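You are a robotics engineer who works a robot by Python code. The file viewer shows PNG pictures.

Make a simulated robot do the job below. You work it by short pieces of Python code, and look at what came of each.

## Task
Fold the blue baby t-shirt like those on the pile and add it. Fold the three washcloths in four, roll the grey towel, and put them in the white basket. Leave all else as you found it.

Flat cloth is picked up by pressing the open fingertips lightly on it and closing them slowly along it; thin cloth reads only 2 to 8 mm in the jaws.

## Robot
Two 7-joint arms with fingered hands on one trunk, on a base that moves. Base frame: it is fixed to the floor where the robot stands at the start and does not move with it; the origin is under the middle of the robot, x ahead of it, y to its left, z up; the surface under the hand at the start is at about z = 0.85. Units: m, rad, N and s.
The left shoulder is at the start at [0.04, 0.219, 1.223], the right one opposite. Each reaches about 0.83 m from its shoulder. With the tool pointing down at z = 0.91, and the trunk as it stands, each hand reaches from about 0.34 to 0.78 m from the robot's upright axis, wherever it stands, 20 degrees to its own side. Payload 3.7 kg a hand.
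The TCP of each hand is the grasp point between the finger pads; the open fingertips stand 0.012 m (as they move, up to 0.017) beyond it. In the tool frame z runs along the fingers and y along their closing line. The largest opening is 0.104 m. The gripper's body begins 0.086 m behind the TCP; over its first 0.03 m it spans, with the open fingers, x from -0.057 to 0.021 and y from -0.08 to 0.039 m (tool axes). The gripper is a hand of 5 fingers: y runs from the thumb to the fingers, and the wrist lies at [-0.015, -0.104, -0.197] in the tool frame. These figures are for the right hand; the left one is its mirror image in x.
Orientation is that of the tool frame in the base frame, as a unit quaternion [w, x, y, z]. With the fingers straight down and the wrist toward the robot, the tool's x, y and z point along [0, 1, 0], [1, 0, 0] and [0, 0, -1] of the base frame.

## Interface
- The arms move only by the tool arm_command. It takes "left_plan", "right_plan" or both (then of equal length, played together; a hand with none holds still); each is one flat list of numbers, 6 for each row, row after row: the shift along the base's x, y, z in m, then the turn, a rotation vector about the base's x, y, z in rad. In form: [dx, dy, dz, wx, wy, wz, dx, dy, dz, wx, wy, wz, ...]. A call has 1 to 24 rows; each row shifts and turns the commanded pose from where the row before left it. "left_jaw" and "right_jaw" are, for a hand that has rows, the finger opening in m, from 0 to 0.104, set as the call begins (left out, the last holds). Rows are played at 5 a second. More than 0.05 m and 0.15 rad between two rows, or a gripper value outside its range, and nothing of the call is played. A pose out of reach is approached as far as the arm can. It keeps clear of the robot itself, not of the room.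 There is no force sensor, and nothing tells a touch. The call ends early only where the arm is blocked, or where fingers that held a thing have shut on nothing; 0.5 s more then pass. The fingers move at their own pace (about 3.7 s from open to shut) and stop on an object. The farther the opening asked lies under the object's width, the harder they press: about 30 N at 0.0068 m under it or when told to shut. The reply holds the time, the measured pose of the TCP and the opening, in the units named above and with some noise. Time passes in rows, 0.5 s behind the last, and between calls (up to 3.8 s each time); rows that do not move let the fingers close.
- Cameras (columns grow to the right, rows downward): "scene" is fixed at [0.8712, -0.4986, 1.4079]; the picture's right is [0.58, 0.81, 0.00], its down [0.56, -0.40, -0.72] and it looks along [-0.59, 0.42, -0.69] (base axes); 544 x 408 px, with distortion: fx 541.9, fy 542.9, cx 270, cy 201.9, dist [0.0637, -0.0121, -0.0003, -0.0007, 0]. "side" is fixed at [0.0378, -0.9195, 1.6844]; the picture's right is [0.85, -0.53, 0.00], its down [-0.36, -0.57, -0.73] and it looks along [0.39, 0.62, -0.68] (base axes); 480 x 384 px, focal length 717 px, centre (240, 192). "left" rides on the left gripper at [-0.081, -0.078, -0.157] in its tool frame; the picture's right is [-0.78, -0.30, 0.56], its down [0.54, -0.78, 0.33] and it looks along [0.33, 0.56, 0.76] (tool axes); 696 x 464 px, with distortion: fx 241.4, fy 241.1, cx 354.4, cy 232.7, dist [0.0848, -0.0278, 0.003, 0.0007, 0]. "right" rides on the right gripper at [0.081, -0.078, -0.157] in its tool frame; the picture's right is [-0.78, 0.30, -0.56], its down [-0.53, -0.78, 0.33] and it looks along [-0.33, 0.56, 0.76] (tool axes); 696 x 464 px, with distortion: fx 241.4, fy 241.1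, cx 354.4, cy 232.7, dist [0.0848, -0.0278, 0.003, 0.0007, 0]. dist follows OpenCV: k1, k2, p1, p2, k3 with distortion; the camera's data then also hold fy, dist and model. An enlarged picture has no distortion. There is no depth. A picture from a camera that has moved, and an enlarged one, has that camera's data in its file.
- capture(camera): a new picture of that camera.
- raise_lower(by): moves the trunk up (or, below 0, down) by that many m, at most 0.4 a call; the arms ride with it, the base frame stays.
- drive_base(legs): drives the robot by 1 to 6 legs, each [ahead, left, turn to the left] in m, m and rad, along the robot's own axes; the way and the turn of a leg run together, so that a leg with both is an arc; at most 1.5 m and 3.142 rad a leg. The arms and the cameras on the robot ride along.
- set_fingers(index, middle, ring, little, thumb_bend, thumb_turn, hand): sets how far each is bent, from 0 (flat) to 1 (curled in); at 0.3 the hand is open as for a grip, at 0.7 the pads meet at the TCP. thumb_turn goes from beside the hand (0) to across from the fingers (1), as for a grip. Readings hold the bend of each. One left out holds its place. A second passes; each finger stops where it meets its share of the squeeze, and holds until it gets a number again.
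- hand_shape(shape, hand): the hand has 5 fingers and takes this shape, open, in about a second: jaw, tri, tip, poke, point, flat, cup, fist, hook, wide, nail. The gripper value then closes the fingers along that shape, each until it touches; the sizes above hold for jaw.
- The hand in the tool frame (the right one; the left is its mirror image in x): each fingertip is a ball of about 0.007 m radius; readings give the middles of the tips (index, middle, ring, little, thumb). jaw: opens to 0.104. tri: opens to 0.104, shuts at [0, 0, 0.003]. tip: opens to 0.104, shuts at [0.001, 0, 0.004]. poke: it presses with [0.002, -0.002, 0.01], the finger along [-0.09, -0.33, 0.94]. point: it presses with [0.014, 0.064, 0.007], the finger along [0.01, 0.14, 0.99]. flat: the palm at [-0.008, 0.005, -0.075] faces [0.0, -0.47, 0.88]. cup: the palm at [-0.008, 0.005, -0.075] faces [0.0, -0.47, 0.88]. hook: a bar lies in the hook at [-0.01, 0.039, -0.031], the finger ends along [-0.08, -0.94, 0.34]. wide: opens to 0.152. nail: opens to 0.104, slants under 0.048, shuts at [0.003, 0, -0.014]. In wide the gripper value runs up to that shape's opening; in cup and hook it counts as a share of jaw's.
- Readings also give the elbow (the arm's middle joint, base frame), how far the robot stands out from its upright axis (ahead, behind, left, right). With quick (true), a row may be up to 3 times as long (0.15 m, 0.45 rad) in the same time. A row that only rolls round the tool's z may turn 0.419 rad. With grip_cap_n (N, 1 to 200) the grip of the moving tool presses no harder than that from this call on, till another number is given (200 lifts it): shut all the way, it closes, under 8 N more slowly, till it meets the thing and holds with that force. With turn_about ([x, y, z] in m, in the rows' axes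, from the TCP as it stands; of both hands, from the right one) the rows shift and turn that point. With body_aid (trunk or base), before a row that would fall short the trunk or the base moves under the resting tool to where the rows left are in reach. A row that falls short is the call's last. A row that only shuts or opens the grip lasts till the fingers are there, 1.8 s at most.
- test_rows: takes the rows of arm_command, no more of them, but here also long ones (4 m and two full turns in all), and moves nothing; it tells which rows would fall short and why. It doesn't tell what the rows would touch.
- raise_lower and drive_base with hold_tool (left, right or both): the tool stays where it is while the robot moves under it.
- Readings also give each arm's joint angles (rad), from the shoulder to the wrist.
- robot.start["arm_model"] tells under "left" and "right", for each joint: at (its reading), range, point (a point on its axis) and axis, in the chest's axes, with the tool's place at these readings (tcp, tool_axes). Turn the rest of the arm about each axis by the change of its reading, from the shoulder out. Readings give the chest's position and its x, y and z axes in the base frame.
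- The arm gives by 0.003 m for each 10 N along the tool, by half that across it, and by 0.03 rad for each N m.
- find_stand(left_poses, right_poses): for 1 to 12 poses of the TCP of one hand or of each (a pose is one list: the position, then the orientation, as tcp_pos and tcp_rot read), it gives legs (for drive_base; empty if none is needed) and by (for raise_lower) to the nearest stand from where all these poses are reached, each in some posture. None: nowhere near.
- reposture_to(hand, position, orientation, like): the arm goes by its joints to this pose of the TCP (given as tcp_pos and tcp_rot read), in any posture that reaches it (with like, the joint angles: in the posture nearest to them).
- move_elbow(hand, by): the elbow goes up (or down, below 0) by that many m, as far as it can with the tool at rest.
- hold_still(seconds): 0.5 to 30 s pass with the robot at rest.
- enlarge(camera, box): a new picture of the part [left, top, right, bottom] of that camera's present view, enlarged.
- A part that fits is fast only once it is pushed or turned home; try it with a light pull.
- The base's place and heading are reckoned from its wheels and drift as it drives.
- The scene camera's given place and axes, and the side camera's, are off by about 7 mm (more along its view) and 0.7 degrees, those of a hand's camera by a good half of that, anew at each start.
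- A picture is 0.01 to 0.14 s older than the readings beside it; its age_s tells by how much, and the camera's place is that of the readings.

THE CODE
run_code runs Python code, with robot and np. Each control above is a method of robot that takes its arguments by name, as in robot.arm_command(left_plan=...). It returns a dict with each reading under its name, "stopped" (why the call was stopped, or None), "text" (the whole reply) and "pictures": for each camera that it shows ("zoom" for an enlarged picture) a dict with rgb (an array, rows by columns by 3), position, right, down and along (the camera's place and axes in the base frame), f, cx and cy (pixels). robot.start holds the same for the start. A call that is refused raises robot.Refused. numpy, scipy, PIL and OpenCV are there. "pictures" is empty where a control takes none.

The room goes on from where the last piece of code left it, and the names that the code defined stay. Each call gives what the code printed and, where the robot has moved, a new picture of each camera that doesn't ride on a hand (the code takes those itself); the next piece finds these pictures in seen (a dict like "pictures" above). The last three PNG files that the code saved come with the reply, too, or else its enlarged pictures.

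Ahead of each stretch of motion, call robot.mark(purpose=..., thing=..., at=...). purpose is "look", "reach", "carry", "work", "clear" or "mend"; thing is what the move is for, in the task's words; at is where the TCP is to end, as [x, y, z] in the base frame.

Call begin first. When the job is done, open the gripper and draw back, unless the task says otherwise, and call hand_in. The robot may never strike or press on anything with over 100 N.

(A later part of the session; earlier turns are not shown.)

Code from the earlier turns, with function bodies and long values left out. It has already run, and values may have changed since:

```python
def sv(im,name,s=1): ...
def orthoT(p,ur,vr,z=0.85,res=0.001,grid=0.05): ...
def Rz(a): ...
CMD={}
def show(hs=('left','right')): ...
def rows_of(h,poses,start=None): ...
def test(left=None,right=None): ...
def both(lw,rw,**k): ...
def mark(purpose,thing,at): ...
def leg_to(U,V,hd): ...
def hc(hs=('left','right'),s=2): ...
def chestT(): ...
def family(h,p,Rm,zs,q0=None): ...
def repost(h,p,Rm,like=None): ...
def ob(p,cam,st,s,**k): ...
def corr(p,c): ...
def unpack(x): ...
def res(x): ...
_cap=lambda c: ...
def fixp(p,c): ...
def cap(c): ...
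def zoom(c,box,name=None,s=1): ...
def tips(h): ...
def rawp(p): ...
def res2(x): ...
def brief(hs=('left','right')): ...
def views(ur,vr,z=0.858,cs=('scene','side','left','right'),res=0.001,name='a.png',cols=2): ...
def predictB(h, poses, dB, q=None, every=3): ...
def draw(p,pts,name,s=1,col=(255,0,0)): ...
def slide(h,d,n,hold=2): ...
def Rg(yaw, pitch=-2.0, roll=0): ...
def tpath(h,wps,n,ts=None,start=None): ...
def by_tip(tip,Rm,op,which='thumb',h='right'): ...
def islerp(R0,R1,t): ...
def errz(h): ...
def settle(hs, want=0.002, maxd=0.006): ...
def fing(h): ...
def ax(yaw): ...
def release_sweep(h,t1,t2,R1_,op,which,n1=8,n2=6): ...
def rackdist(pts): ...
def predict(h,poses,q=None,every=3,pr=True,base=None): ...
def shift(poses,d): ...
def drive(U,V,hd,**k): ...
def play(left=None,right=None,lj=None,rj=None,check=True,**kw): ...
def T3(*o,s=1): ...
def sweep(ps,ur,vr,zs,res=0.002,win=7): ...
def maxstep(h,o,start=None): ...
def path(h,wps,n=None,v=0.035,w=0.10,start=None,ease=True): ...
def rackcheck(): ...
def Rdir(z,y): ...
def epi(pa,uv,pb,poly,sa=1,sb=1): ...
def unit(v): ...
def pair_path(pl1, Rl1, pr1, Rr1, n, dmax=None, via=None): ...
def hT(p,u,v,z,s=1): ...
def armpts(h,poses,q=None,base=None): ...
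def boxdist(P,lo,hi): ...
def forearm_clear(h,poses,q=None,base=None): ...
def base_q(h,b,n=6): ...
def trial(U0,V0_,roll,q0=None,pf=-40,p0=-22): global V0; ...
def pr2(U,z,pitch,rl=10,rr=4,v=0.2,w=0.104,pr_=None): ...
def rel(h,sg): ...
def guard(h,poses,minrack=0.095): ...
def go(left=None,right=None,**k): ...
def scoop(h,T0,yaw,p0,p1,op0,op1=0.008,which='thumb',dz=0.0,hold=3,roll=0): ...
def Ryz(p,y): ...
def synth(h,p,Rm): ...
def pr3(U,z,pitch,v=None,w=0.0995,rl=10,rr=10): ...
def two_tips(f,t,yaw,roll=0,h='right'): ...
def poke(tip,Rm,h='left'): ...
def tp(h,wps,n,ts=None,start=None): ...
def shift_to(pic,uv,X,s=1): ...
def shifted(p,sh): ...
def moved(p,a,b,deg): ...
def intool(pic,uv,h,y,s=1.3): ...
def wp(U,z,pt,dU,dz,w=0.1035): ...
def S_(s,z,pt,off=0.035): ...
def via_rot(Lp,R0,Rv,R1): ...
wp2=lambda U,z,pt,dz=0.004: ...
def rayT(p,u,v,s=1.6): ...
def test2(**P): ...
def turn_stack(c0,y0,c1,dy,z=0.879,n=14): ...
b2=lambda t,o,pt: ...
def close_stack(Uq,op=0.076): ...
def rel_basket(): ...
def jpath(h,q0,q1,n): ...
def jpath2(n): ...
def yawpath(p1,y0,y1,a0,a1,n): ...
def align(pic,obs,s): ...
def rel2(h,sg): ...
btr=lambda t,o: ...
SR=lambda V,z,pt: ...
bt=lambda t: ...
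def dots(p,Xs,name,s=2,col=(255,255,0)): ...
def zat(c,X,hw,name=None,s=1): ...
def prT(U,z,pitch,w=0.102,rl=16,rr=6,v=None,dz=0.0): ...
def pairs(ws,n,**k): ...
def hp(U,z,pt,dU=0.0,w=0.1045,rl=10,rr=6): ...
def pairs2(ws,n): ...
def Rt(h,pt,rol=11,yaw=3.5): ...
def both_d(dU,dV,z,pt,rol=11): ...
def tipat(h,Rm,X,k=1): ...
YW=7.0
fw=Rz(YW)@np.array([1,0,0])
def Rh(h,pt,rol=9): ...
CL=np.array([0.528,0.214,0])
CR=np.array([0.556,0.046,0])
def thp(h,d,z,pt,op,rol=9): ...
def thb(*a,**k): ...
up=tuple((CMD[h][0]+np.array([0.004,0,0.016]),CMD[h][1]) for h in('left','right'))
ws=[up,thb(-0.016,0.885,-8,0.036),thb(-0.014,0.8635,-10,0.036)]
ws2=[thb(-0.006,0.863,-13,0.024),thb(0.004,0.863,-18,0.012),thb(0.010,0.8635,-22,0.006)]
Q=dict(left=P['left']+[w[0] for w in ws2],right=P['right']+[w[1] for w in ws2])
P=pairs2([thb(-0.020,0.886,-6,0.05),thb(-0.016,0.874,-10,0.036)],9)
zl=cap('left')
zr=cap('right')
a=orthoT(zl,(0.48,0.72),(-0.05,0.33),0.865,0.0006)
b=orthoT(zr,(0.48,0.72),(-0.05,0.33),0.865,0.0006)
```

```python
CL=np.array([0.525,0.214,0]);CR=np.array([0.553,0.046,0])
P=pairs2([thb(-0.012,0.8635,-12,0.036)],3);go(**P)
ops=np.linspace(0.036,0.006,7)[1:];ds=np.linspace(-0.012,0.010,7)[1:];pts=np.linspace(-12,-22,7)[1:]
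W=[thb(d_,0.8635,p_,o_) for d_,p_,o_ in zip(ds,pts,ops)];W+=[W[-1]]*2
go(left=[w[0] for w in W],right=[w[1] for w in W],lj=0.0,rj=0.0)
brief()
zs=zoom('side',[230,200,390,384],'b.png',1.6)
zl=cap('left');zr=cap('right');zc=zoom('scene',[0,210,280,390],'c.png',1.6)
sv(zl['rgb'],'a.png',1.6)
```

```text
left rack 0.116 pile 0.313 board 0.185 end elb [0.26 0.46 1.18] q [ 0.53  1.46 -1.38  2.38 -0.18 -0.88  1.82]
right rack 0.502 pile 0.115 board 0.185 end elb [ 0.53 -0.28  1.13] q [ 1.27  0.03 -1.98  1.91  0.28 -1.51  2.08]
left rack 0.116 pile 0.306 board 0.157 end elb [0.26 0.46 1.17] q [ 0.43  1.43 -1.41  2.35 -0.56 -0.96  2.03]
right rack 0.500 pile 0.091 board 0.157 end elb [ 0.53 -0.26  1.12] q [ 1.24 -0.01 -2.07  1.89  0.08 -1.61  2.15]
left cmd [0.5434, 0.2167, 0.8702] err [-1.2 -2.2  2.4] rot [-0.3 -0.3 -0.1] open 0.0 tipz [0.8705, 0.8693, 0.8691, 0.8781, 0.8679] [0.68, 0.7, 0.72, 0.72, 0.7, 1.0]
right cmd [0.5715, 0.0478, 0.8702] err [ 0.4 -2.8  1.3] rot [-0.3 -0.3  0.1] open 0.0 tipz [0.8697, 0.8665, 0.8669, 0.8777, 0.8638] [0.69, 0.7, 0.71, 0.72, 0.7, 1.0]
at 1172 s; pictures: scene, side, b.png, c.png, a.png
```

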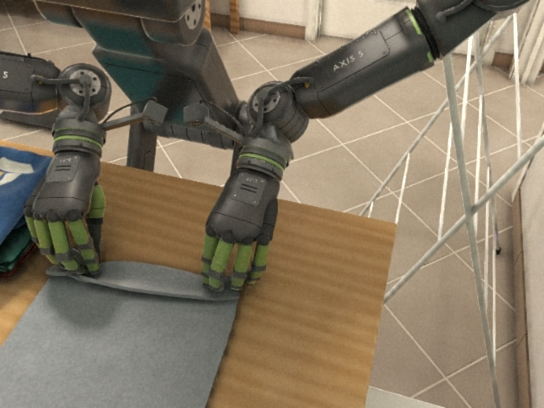

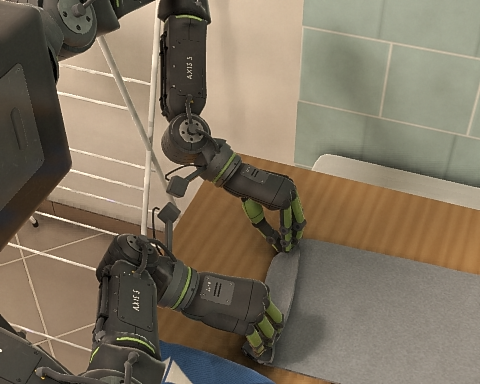

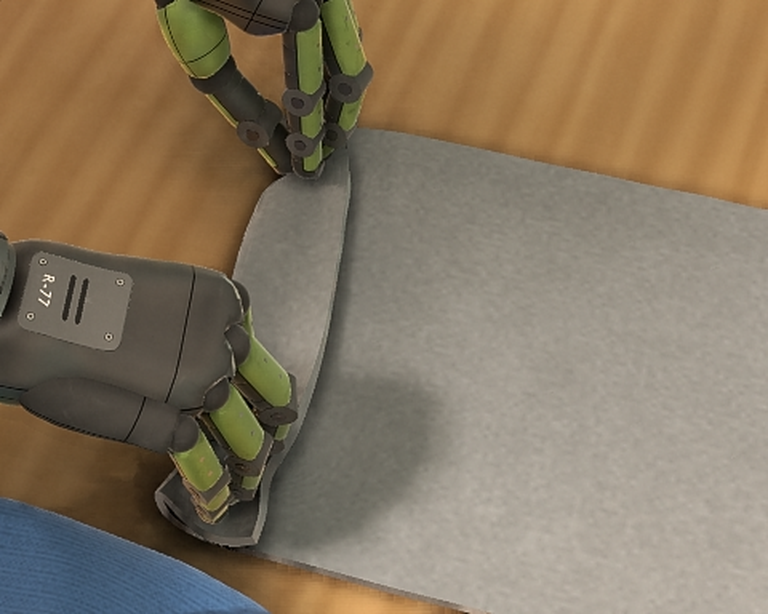

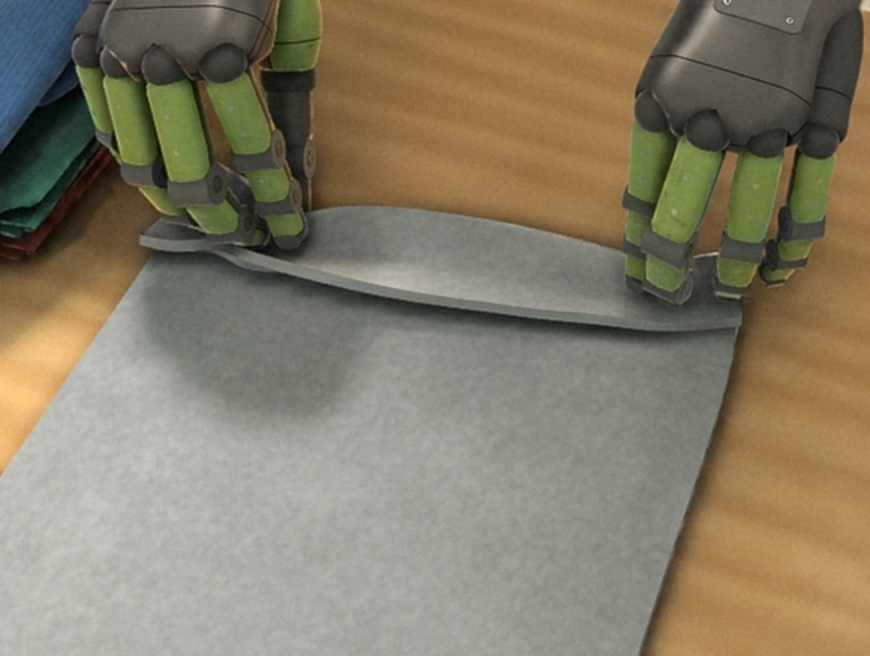

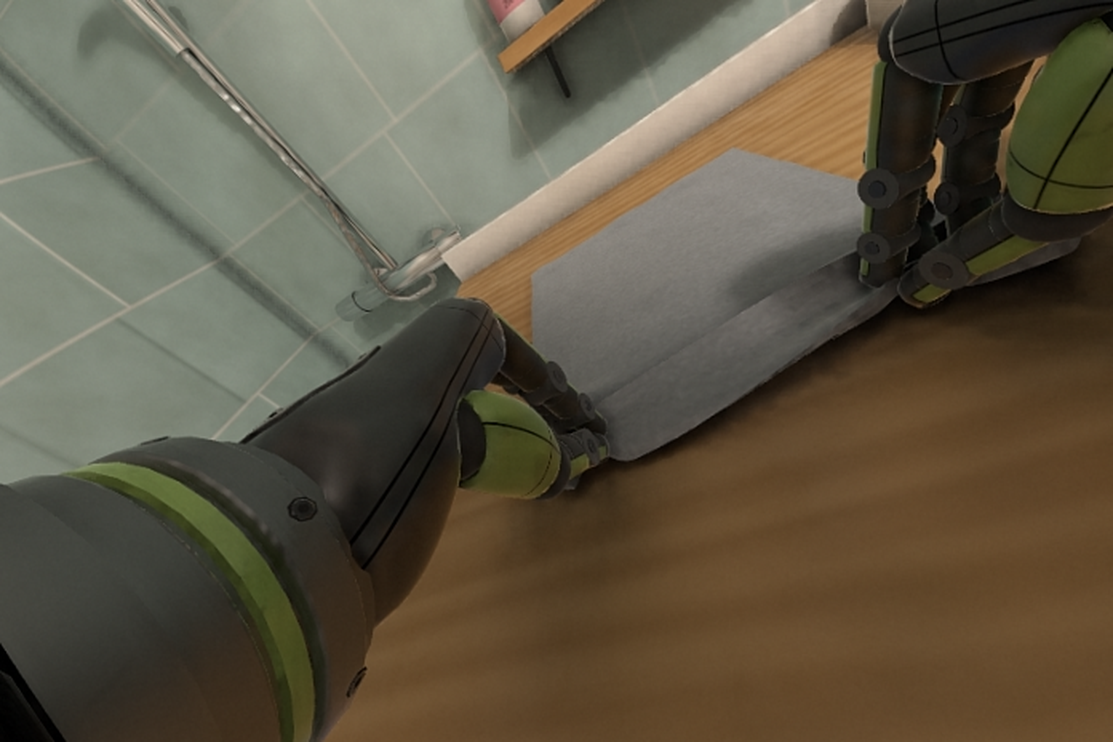

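```python
pL0=CMD['left'][0].copy();pR0=CMD['right'][0].copy()
def bd(dU,z,pt,dV=0.0,rol=9):
    return (np.r_[(pL0+fw*dU)[:2]+[0,dV],z],Rh('left',pt,rol)),(np.r_[(pR0+fw*dU)[:2]-[0,dV],z],Rh('right',pt,rol))
mark('work','grey towel',[0.62,0.135,0.89])
P=pairs2([bd(0.002,0.885,-16,0.001),bd(0.010,0.90,-4,0.003)],6)
go(**P)
brief()
zs=zoom('side',[230,200,390,384],'b.png',1.6)
zl=cap('left');zr=cap('right');zc=zoom('scene',[0,210,280,390],'c.png',1.6)
sv(zl['rgb'],'a.png',1.6)
```

```text
left rack 0.116 pile 0.308 board 0.163 end elb [0.26 0.46 1.19] q [ 0.77  1.48 -1.36  2.37  0.33 -0.86  1.52]
right rack 0.500 pile 0.096 board 0.163 end elb [ 0.54 -0.29  1.14] q [ 1.29  0.09 -1.8   1.89  0.49 -1.45  1.9 ]
left cmd [0.5534, 0.221, 0.9] err [-1.  -1.   0.7] rot [-0.2 -0.1 -0.3] open 0.0 tipz [0.8979, 0.8952, 0.8961, 0.9065, 0.8983] [0.69, 0.7, 0.72, 0.72, 0.71, 1.0]
right cmd [0.5815, 0.046, 0.9] err [ 0.5 -1.7 -0.3] rot [-0.1  0.1  0.3] open 0.0 tipz [0.8952, 0.8939, 0.8954, 0.9054, 0.8965] [0.69, 0.71, 0.72, 0.72, 0.7, 1.0]
at 1174 s; pictures: scene, side, b.png, c.png, a.png
```

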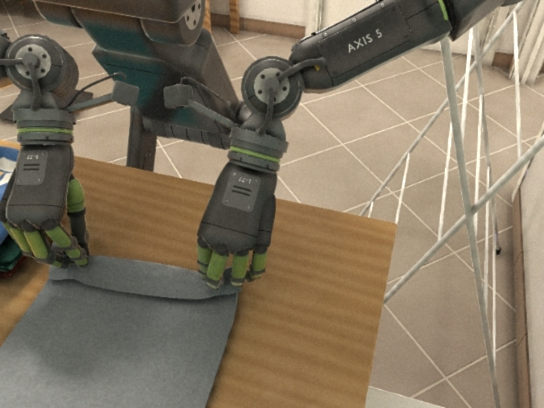

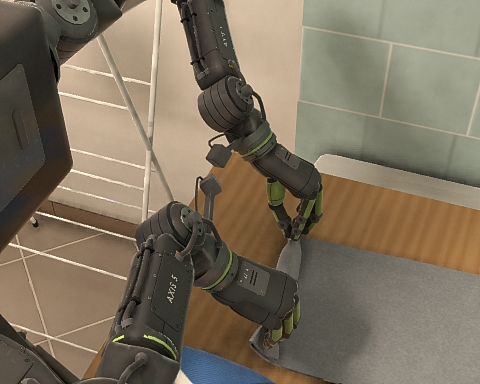

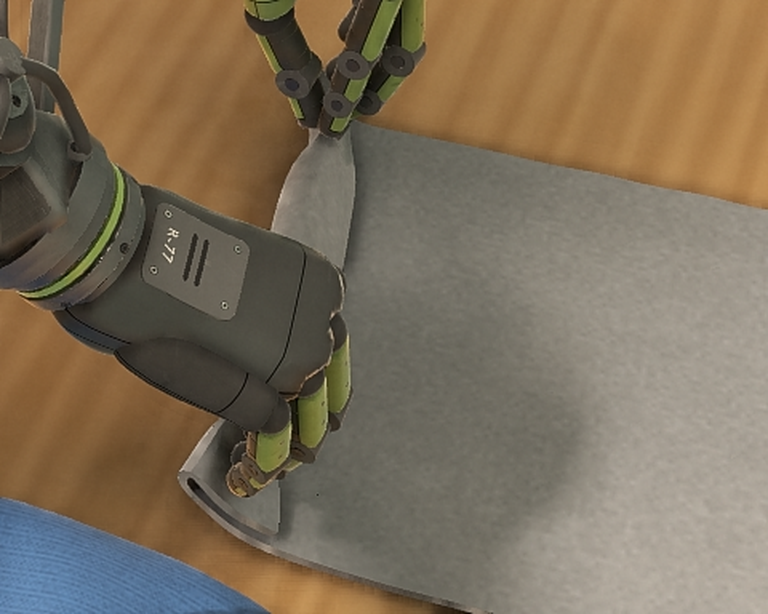

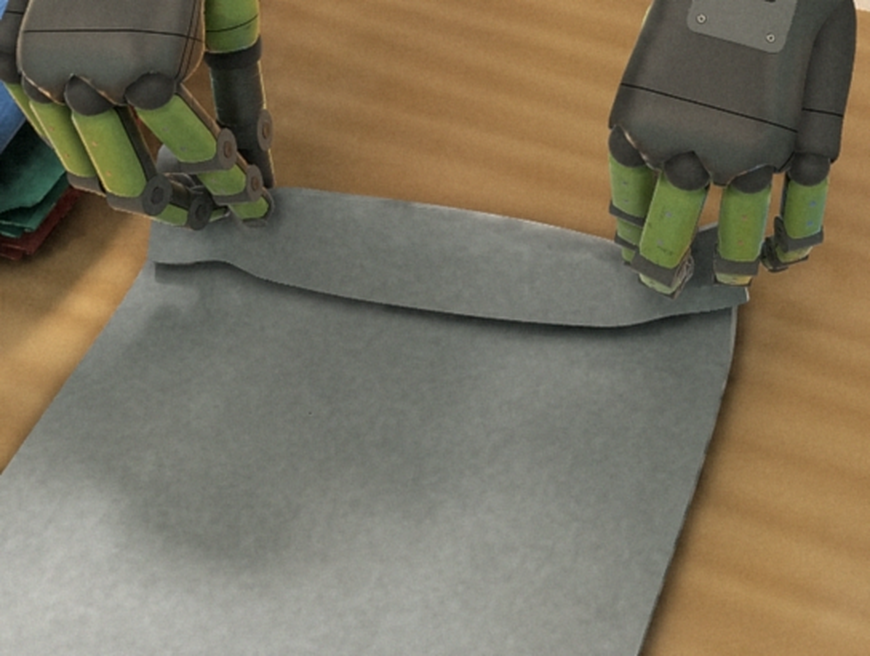

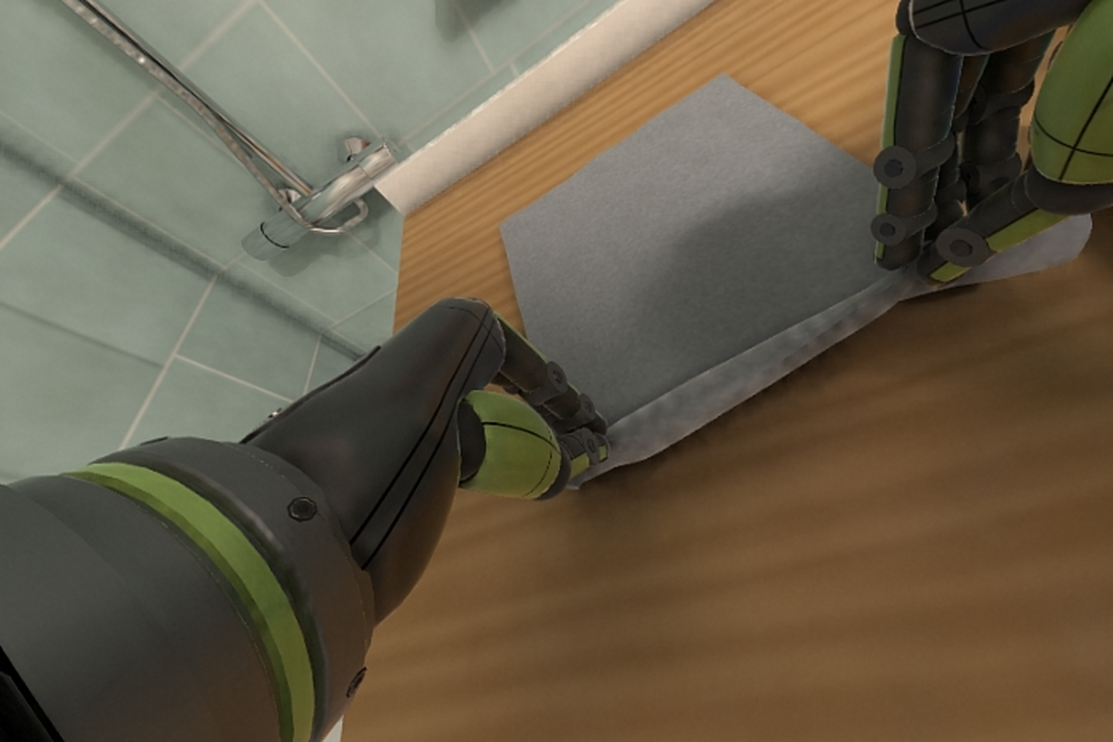

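```python
P=pairs2([bd(0.028,0.908,14,0.004),bd(0.048,0.904,32,0.004),bd(0.063,0.895,46,0.004)],11)
print(test2(**P)[:200])
go(**P)
brief()
zs=zoom('side',[230,200,390,384],'b.png',1.6)
zl=cap('left');zr=cap('right');zc=zoom('scene',[0,210,280,390],'c.png',1.6)
sv(zl['rgb'],'a.png',1.6)
```

```text
every row is in reach
left rack 0.123 pile 0.342 board 0.241 end elb [0.4  0.4  1.14] q [ 1.1   0.98 -1.27  1.51  1.5  -1.51  0.71]
right rack 0.521 pile 0.169 board 0.241 end elb [ 0.53 -0.22  1.14] q [ 1.26 -0.15 -1.45  0.84  1.44 -1.49  0.96]
left cmd [0.606, 0.2284, 0.895] err [-0.1 -2.1  0.8] rot [-0.2 -0.1 -0. ] open 0.0 tipz [0.8913, 0.8882, 0.8934, 0.8994, 0.8984] [0.69, 0.7, 0.72, 0.72, 0.72, 1.0]
right cmd [0.6341, 0.0515, 0.895] err [ 0.4 -0.3  0.6] rot [ 0.3 -0.1  0.2] open 0.0 tipz [0.8918, 0.8896, 0.8921, 0.8975, 0.8992] [0.69, 0.71, 0.72, 0.72, 0.71, 1.0]
at 1177 s; pictures: scene, side, b.png, c.png, a.png
```

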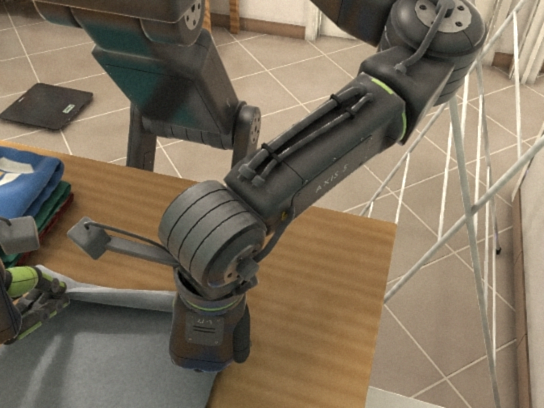

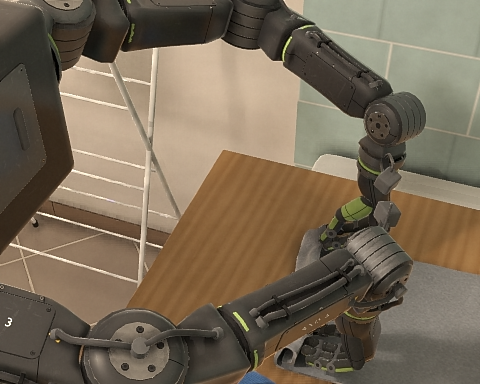

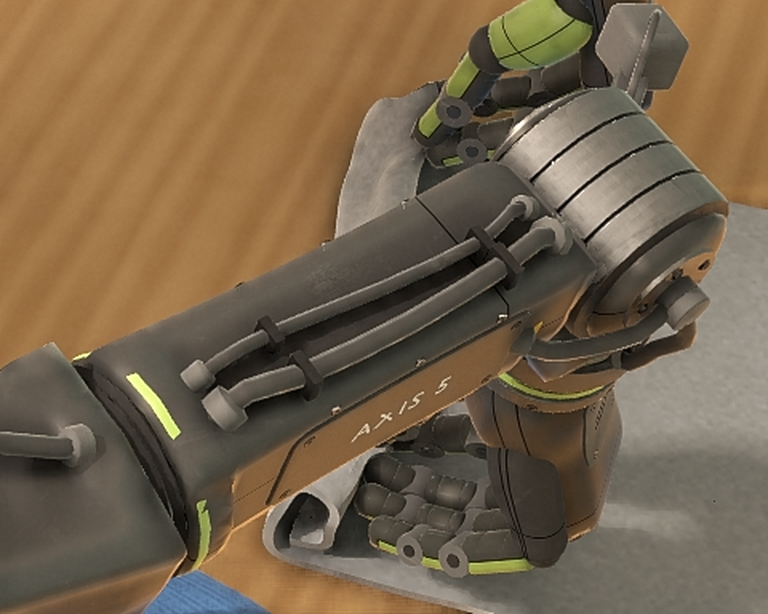

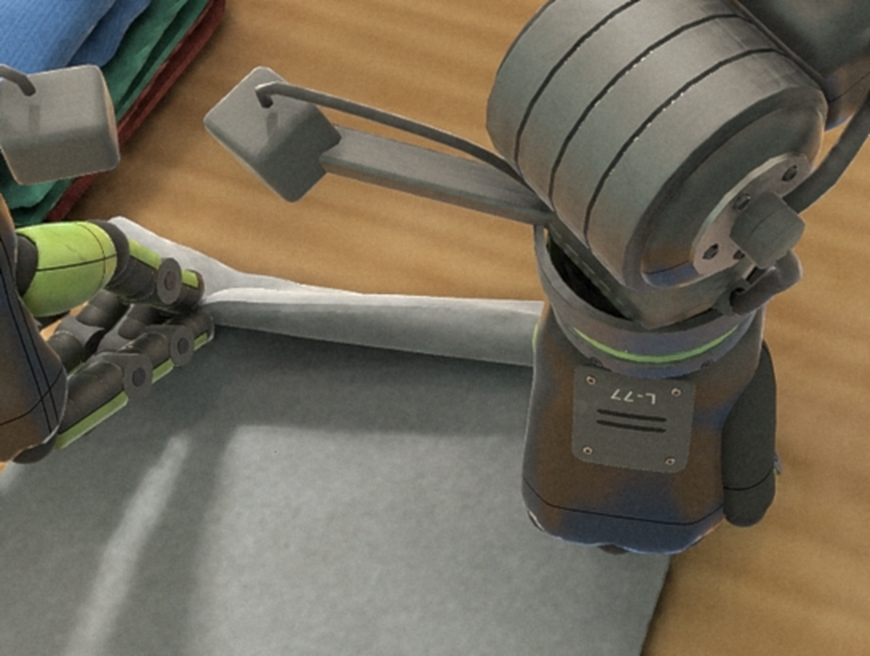

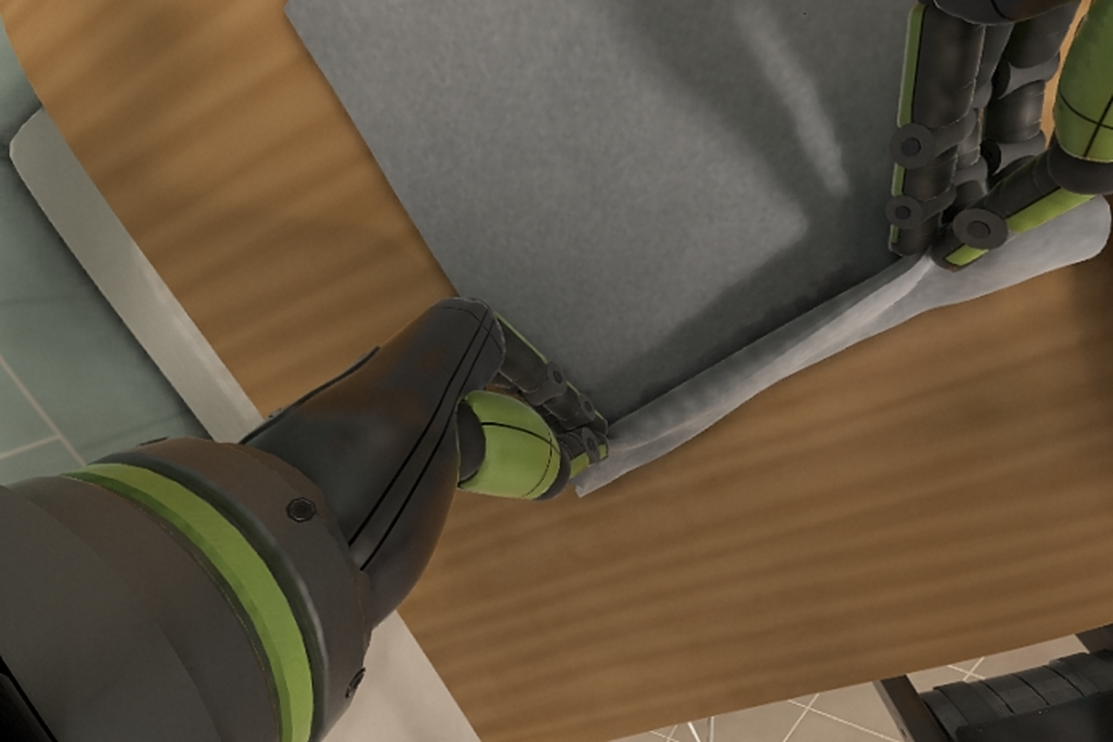

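```python
zs=zoom('side',[270,330,330,384],'b.png',1.4)
zr=cap('right');sv(zr['rgb'],'c.png',1.6)
a=orthoT(zl,(0.50,0.72),(-0.05,0.33),0.88,0.0006);b=orthoT(zr,(0.50,0.72),(-0.05,0.33),0.88,0.0006)
sv(np.hstack([a,b]),'a.png')
```

```text
at 1177 s; pictures: b.png, c.png, a.png
```

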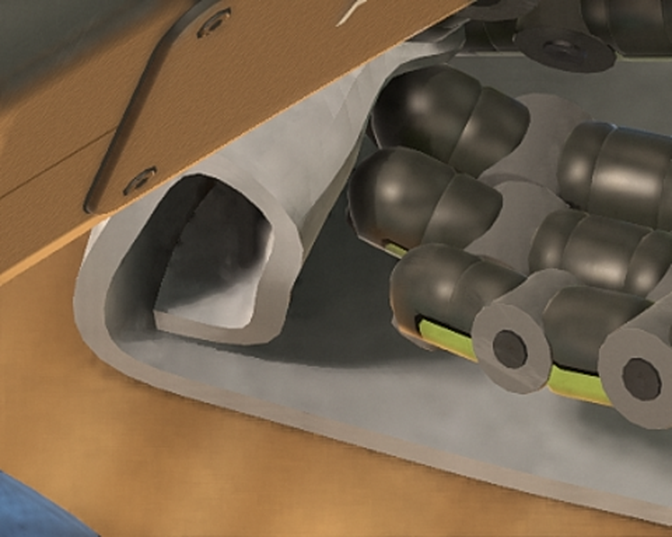

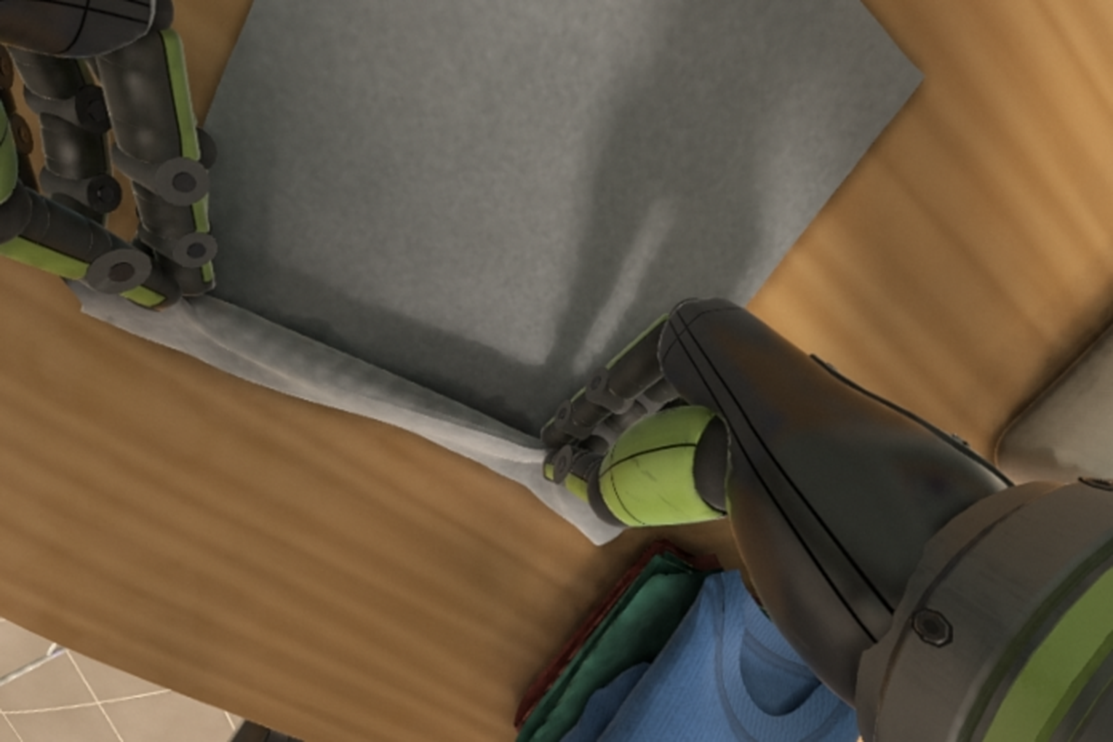

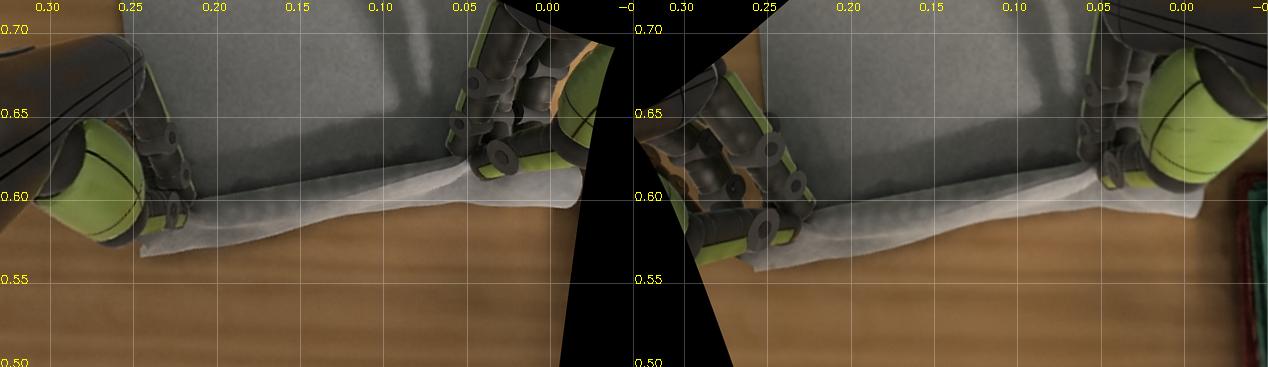

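```python
P=pairs2([bd(0.078,0.894,48,0.003),bd(0.090,0.891,48,0.002)],6)
print(test2(**P)[:200])
go(**P)
zs=zoom('side',[270,320,350,384],'a.png',1.4)
mark('clear','grey towel',[0.66,0.14,0.92])
P=pairs2([bd(0.091,0.8935,48,0.001)],3)
go(lj=0.016,rj=0.016,**P)
P=pairs2([bd(0.102,0.899,46,0.001),bd(0.112,0.92,38,0.001)],6)
go(**P)
brief()
zs=zoom('side',[270,320,350,384],'b.png',1.4)
zl=cap('left');zr=cap('right')
sv(np.hstack([zl['rgb'],zr['rgb']]),'c.png',1.2)
```

```text
every row is in reach
left rack 0.197 pile 0.374 board 0.244 end elb [0.43 0.38 1.14] q [ 1.14  0.88 -1.29  1.33  1.52 -1.54  0.63]
right rack 0.603 pile 0.189 board 0.244 end elb [ 0.52 -0.17  1.15] q [ 1.3  -0.32 -1.46  0.43  1.49 -1.49  0.73]
left rack 0.203 pile 0.378 board 0.245 end elb [0.43 0.38 1.14] q [ 1.14  0.88 -1.28  1.33  1.52 -1.55  0.64]
right rack 0.601 pile 0.192 board 0.245 end elb [ 0.52 -0.16  1.15] q [ 1.3  -0.33 -1.45  0.41  1.49 -1.49  0.72]
left rack 0.199 pile 0.379 board 0.248 end elb [0.42 0.4  1.15] q [ 1.17  0.94 -1.25  1.46  1.45 -1.47  0.69]
right rack 0.598 pile 0.195 board 0.248 end elb [ 0.53 -0.2   1.16] q [ 1.35 -0.2  -1.47  0.72  1.41 -1.42  0.89]
left cmd [0.6546, 0.2314, 0.92] err [-0.9 -1.   0.6] rot [-0.1  0.1 -0.1] open 0.0162 tipz [0.9089, 0.9068, 0.9081, 0.9142, 0.9281] [0.63, 0.64, 0.64, 0.64, 0.64, 1.0]
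right cmd [0.6827, 0.0605, 0.92] err [-0.8 -2.2 -0.7] rot [-0.  -0.1  0.2] open 0.0171 tipz [0.9072, 0.9044, 0.9064, 0.9127, 0.9266] [0.64, 0.63, 0.64, 0.63, 0.64, 1.0]
at 1182 s; pictures: scene, side, a.png, b.png, c.png
```

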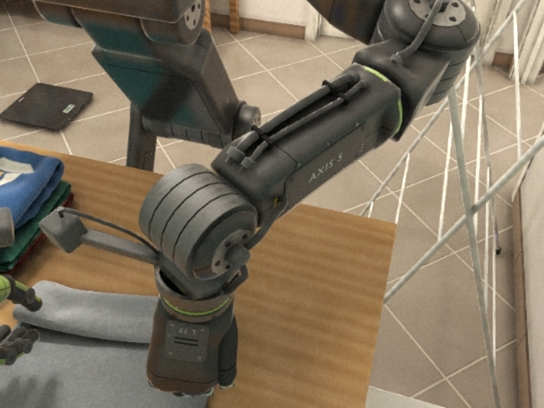

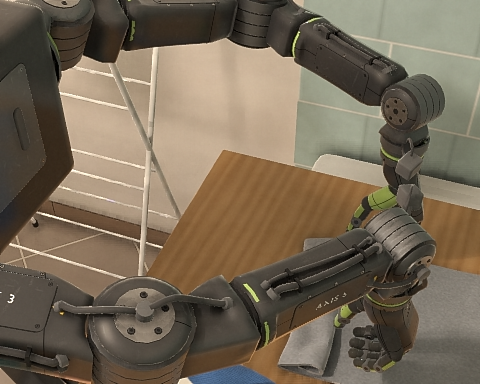

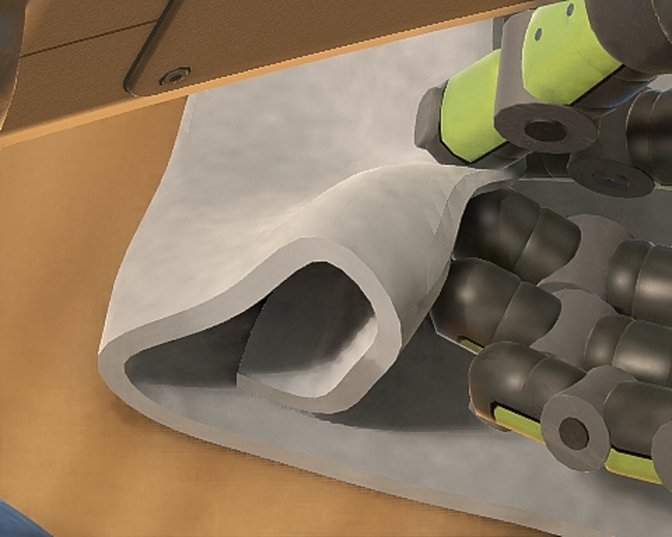

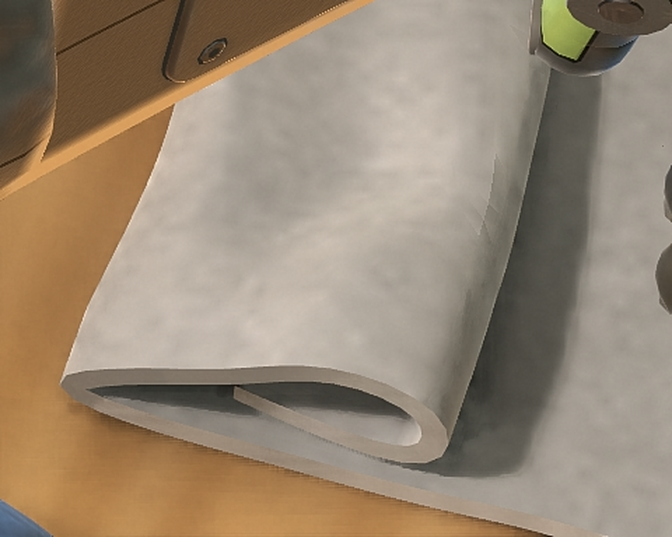

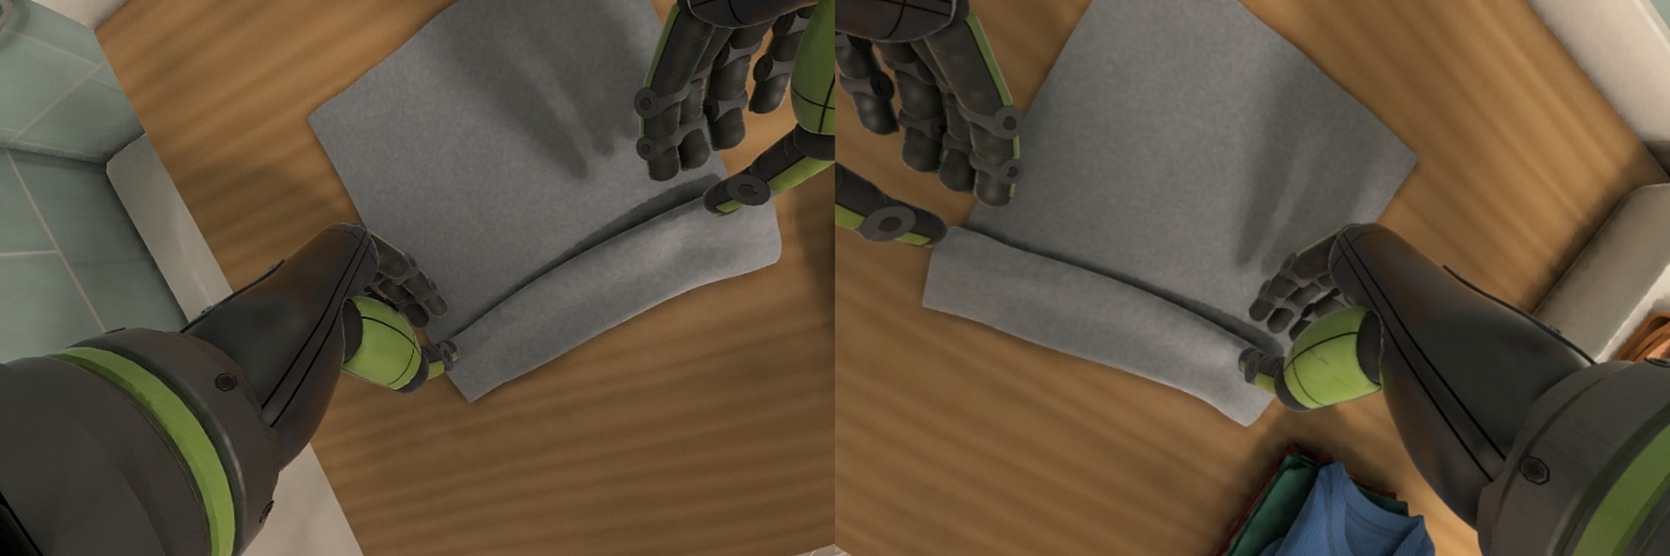

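```python
a=orthoT(zl,(0.52,0.92),(-0.05,0.33),0.864,0.0007);b=orthoT(zr,(0.52,0.92),(-0.05,0.33),0.864,0.0007)
sv(np.hstack([a,b]),'a.png')
zl=zoom('left',[330,260,470,360],'b.png',1.4)
```

```text
at 1182 s; pictures: a.png, b.png
```

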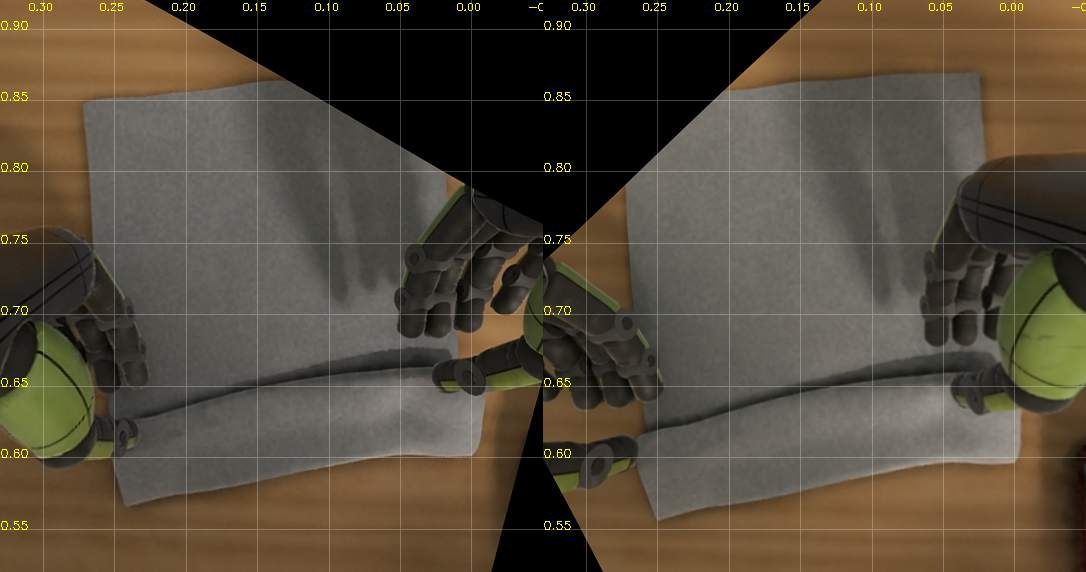

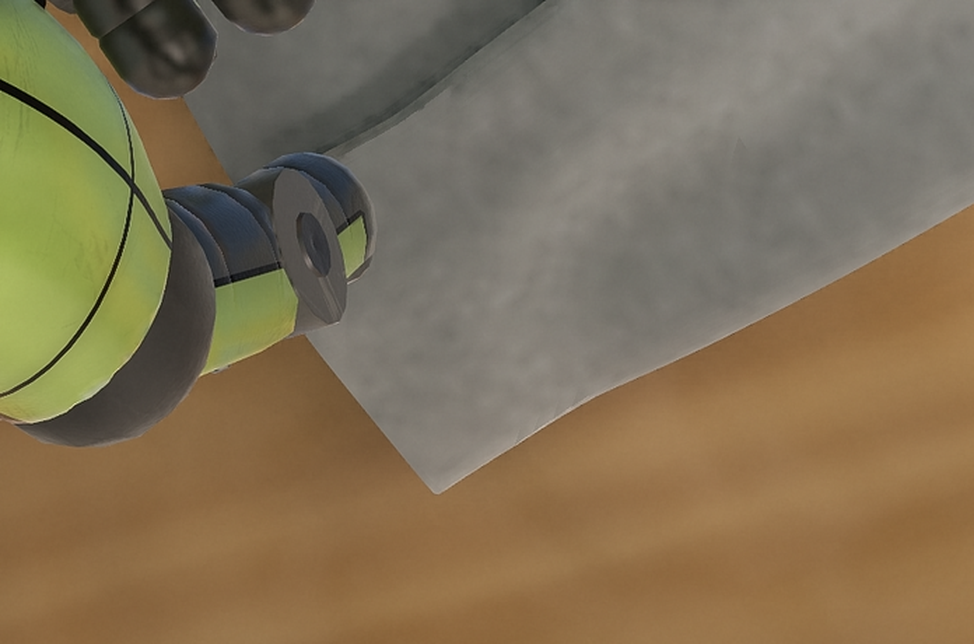

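```python
RL1=Rg(YW,2,-12);RR1=Rg(YW,2,12)
def tipop(h,Rm,X,op):
    sx=1 if h=='right' else -1
    return (np.array(X,float)-Rm@np.array([-0.011*sx,0.007+op/2,0.004]),Rm)
XL=np.array([0.641,0.224,0.872]);XR=np.array([0.675,0.052,0.872]);op=0.07
Lw=[tipop('left',Rg(YW,14,-11),XL+[0.008,0.002,0.02],op),tipop('left',RL1,XL+[0,0,0.001],op)]
Rw=[tipop('right',Rg(YW,14,11),XR+[0.008,0,0.02],op),tipop('right',RR1,XR+[0,0,0.001],op)]
P=pairs2(list(zip(Lw,Rw)),11)
print(test2(**P)[:200])
mark('work','grey towel',[0.575,0.135,0.877])
go(lj=op,rj=op,**P)
P=pairs2([(tipop('left',RL1,XL-0.036*fw,op),tipop('right',RR1,XR-0.044*fw,op))],9)
go(**P)
brief()
zs=zoom('side',[230,200,390,384],'b.png',1.6)
zl=cap('left');zr=cap('right');zc=zoom('scene',[0,210,280,390],'c.png',1.6)
a=orthoT(zl,(0.48,0.92),(-0.05,0.33),0.865,0.0007);b=orthoT(zr,(0.48,0.92),(-0.05,0.33),0.865,0.0007)
sv(np.hstack([a,b]),'a.png')
```

```text
every row is in reach
left rack 0.146 pile 0.331 board 0.221 end elb [0.3  0.45 1.16] q [ 0.8   1.32 -1.28  2.16  0.61 -0.86  1.33]
right rack 0.565 pile 0.150 board 0.221 end elb [ 0.54 -0.3   1.13] q [ 1.27  0.1  -1.75  1.66  0.61 -1.22  1.75]
left rack 0.134 pile 0.327 board 0.220 end elb [0.28 0.46 1.17] q [ 0.73  1.39 -1.28  2.27  0.51 -0.86  1.42]
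right rack 0.538 pile 0.148 board 0.220 end elb [ 0.54 -0.3   1.13] q [ 1.29  0.11 -1.8   1.81  0.57 -1.3   1.88]
left cmd [0.565, 0.2047, 0.8797] err [-0.8 -0.2  0.5] rot [-0.1  0.1 -0. ] open 0.0708 tipz [0.8756, 0.8731, 0.8734, 0.8824, 0.8786] [0.43, 0.43, 0.43, 0.43, 0.43, 0.99]
right cmd [0.5887, 0.0514, 0.8797] err [-0.6 -3.  -0.3] rot [-0.1 -0.2  0.3] open 0.0699 tipz [0.875, 0.8725, 0.8723, 0.8804, 0.878] [0.43, 0.43, 0.43, 0.44, 0.43, 0.99]
at 1188 s; pictures: scene, side, b.png, c.png, a.png
```

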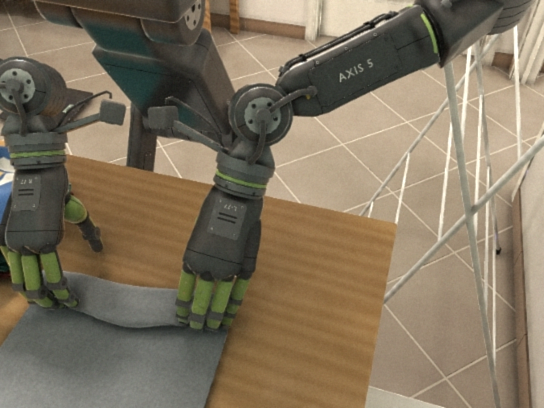

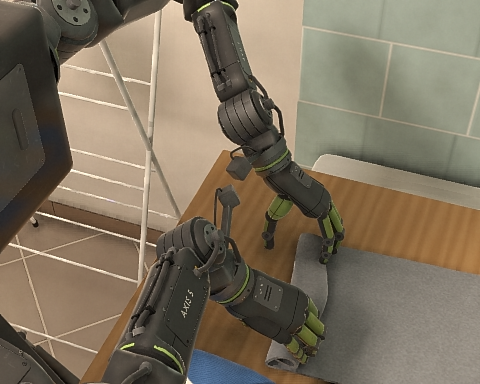

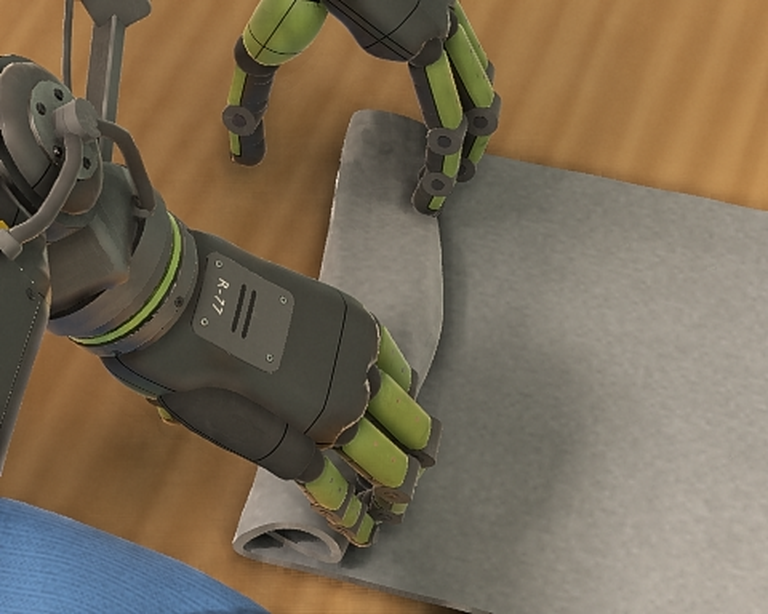

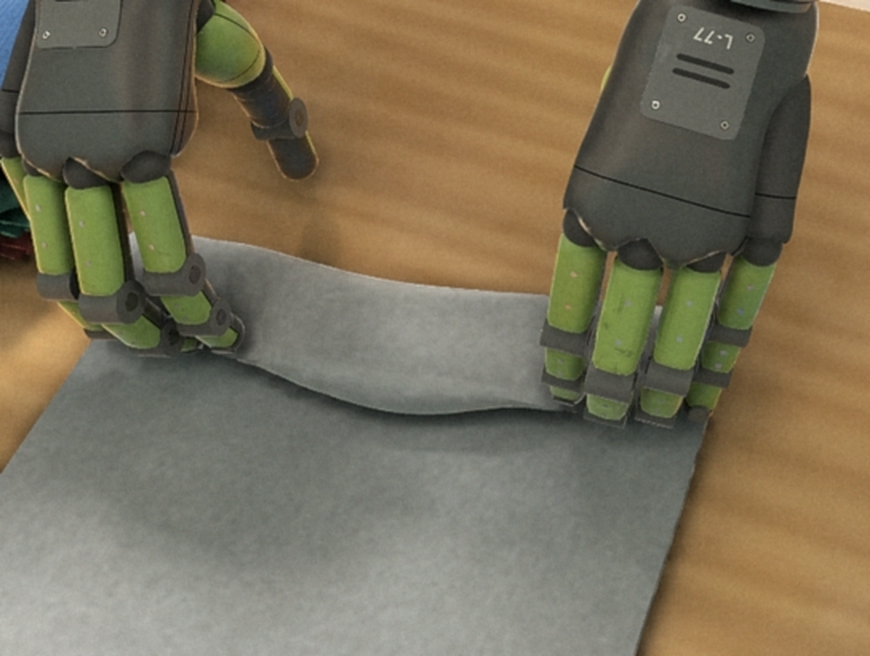

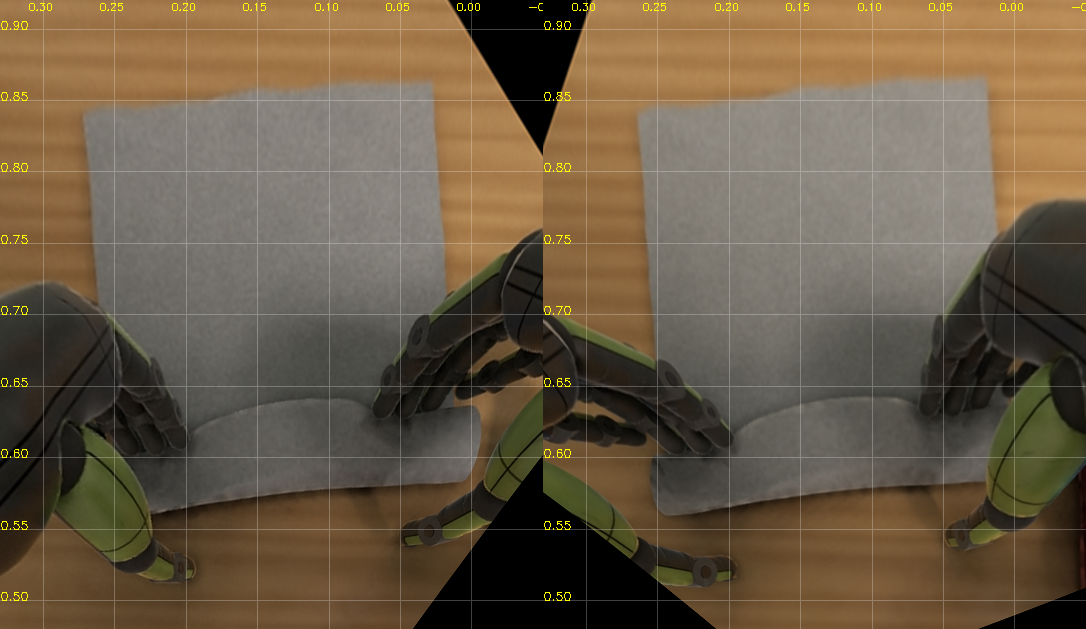

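```python
CL=np.array([0.562,0.212,0]);CR=np.array([0.582,0.046,0])
up=tuple((CMD[h][0]+np.array([0.005,0,0.02]),CMD[h][1]) for h in('left','right'))
mark('reach','grey towel',[0.59,0.13,0.873])
go(**pairs2([up],2))
go(lj=0.036,rj=0.036,**pairs2([thb(-0.018,0.892,-6,0.045),thb(-0.013,0.8645,-16,0.036)],9))
def pinch_back(z=0.8645,p0=-16,p1=-24,d1=0.008):
    ops=np.linspace(0.036,0.006,7)[1:];ds=np.linspace(-0.013,d1,7)[1:];pts=np.linspace(p0,p1,7)[1:]
    W=[thb(d_,z+0.002*i/5,p_,o_) for i,(d_,p_,o_) in enumerate(zip(ds,pts,ops))];W+=[W[-1]]*2
    go(left=[w[0] for w in W],right=[w[1] for w in W],lj=0.0,rj=0.0)
pinch_back()
brief()
pL0=CMD['left'][0].copy();pR0=CMD['right'][0].copy()
zs=zoom('side',[230,200,390,384],'b.png',1.6)
zl=cap('left');zr=cap('right');zc=zoom('scene',[0,210,280,390],'c.png',1.6)
sv(zl['rgb'],'a.png',1.6)
```

```text
left rack 0.133 pile 0.332 board 0.230 end elb [0.28 0.46 1.18] q [ 0.77  1.4  -1.25  2.29  0.6  -0.89  1.37]
right rack 0.537 pile 0.158 board 0.230 end elb [ 0.54 -0.3   1.14] q [ 1.32  0.12 -1.77  1.82  0.62 -1.32  1.85]
left rack 0.125 pile 0.304 board 0.178 end elb [0.27 0.46 1.16] q [ 0.53  1.39 -1.31  2.31 -0.2  -0.88  1.81]
right rack 0.515 pile 0.106 board 0.178 end elb [ 0.53 -0.28  1.12] q [ 1.25  0.05 -1.96  1.86  0.19 -1.49  2.04]
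left rack 0.123 pile 0.297 board 0.154 end elb [0.27 0.46 1.15] q [ 0.44  1.36 -1.32  2.28 -0.49 -0.92  1.96]
right rack 0.514 pile 0.083 board 0.154 end elb [ 0.53 -0.27  1.11] q [ 1.23  0.02 -2.04  1.84  0.04 -1.55  2.11]
left cmd [0.5782, 0.2145, 0.8735] err [-1.2 -1.6  1.6] rot [-0.3 -0.2 -0.2] open 0.0 tipz [0.8728, 0.8708, 0.8703, 0.8803, 0.869] [0.68, 0.71, 0.71, 0.72, 0.7, 1.0]
right cmd [0.5983, 0.0475, 0.8735] err [-0.9 -1.5  1.5] rot [-0.1 -0.   0.3] open 0.0 tipz [0.8722, 0.87, 0.871, 0.8801, 0.8722] [0.7, 0.7, 0.71, 0.72, 0.7, 1.0]
at 1193 s; pictures: scene, side, b.png, c.png, a.png
```

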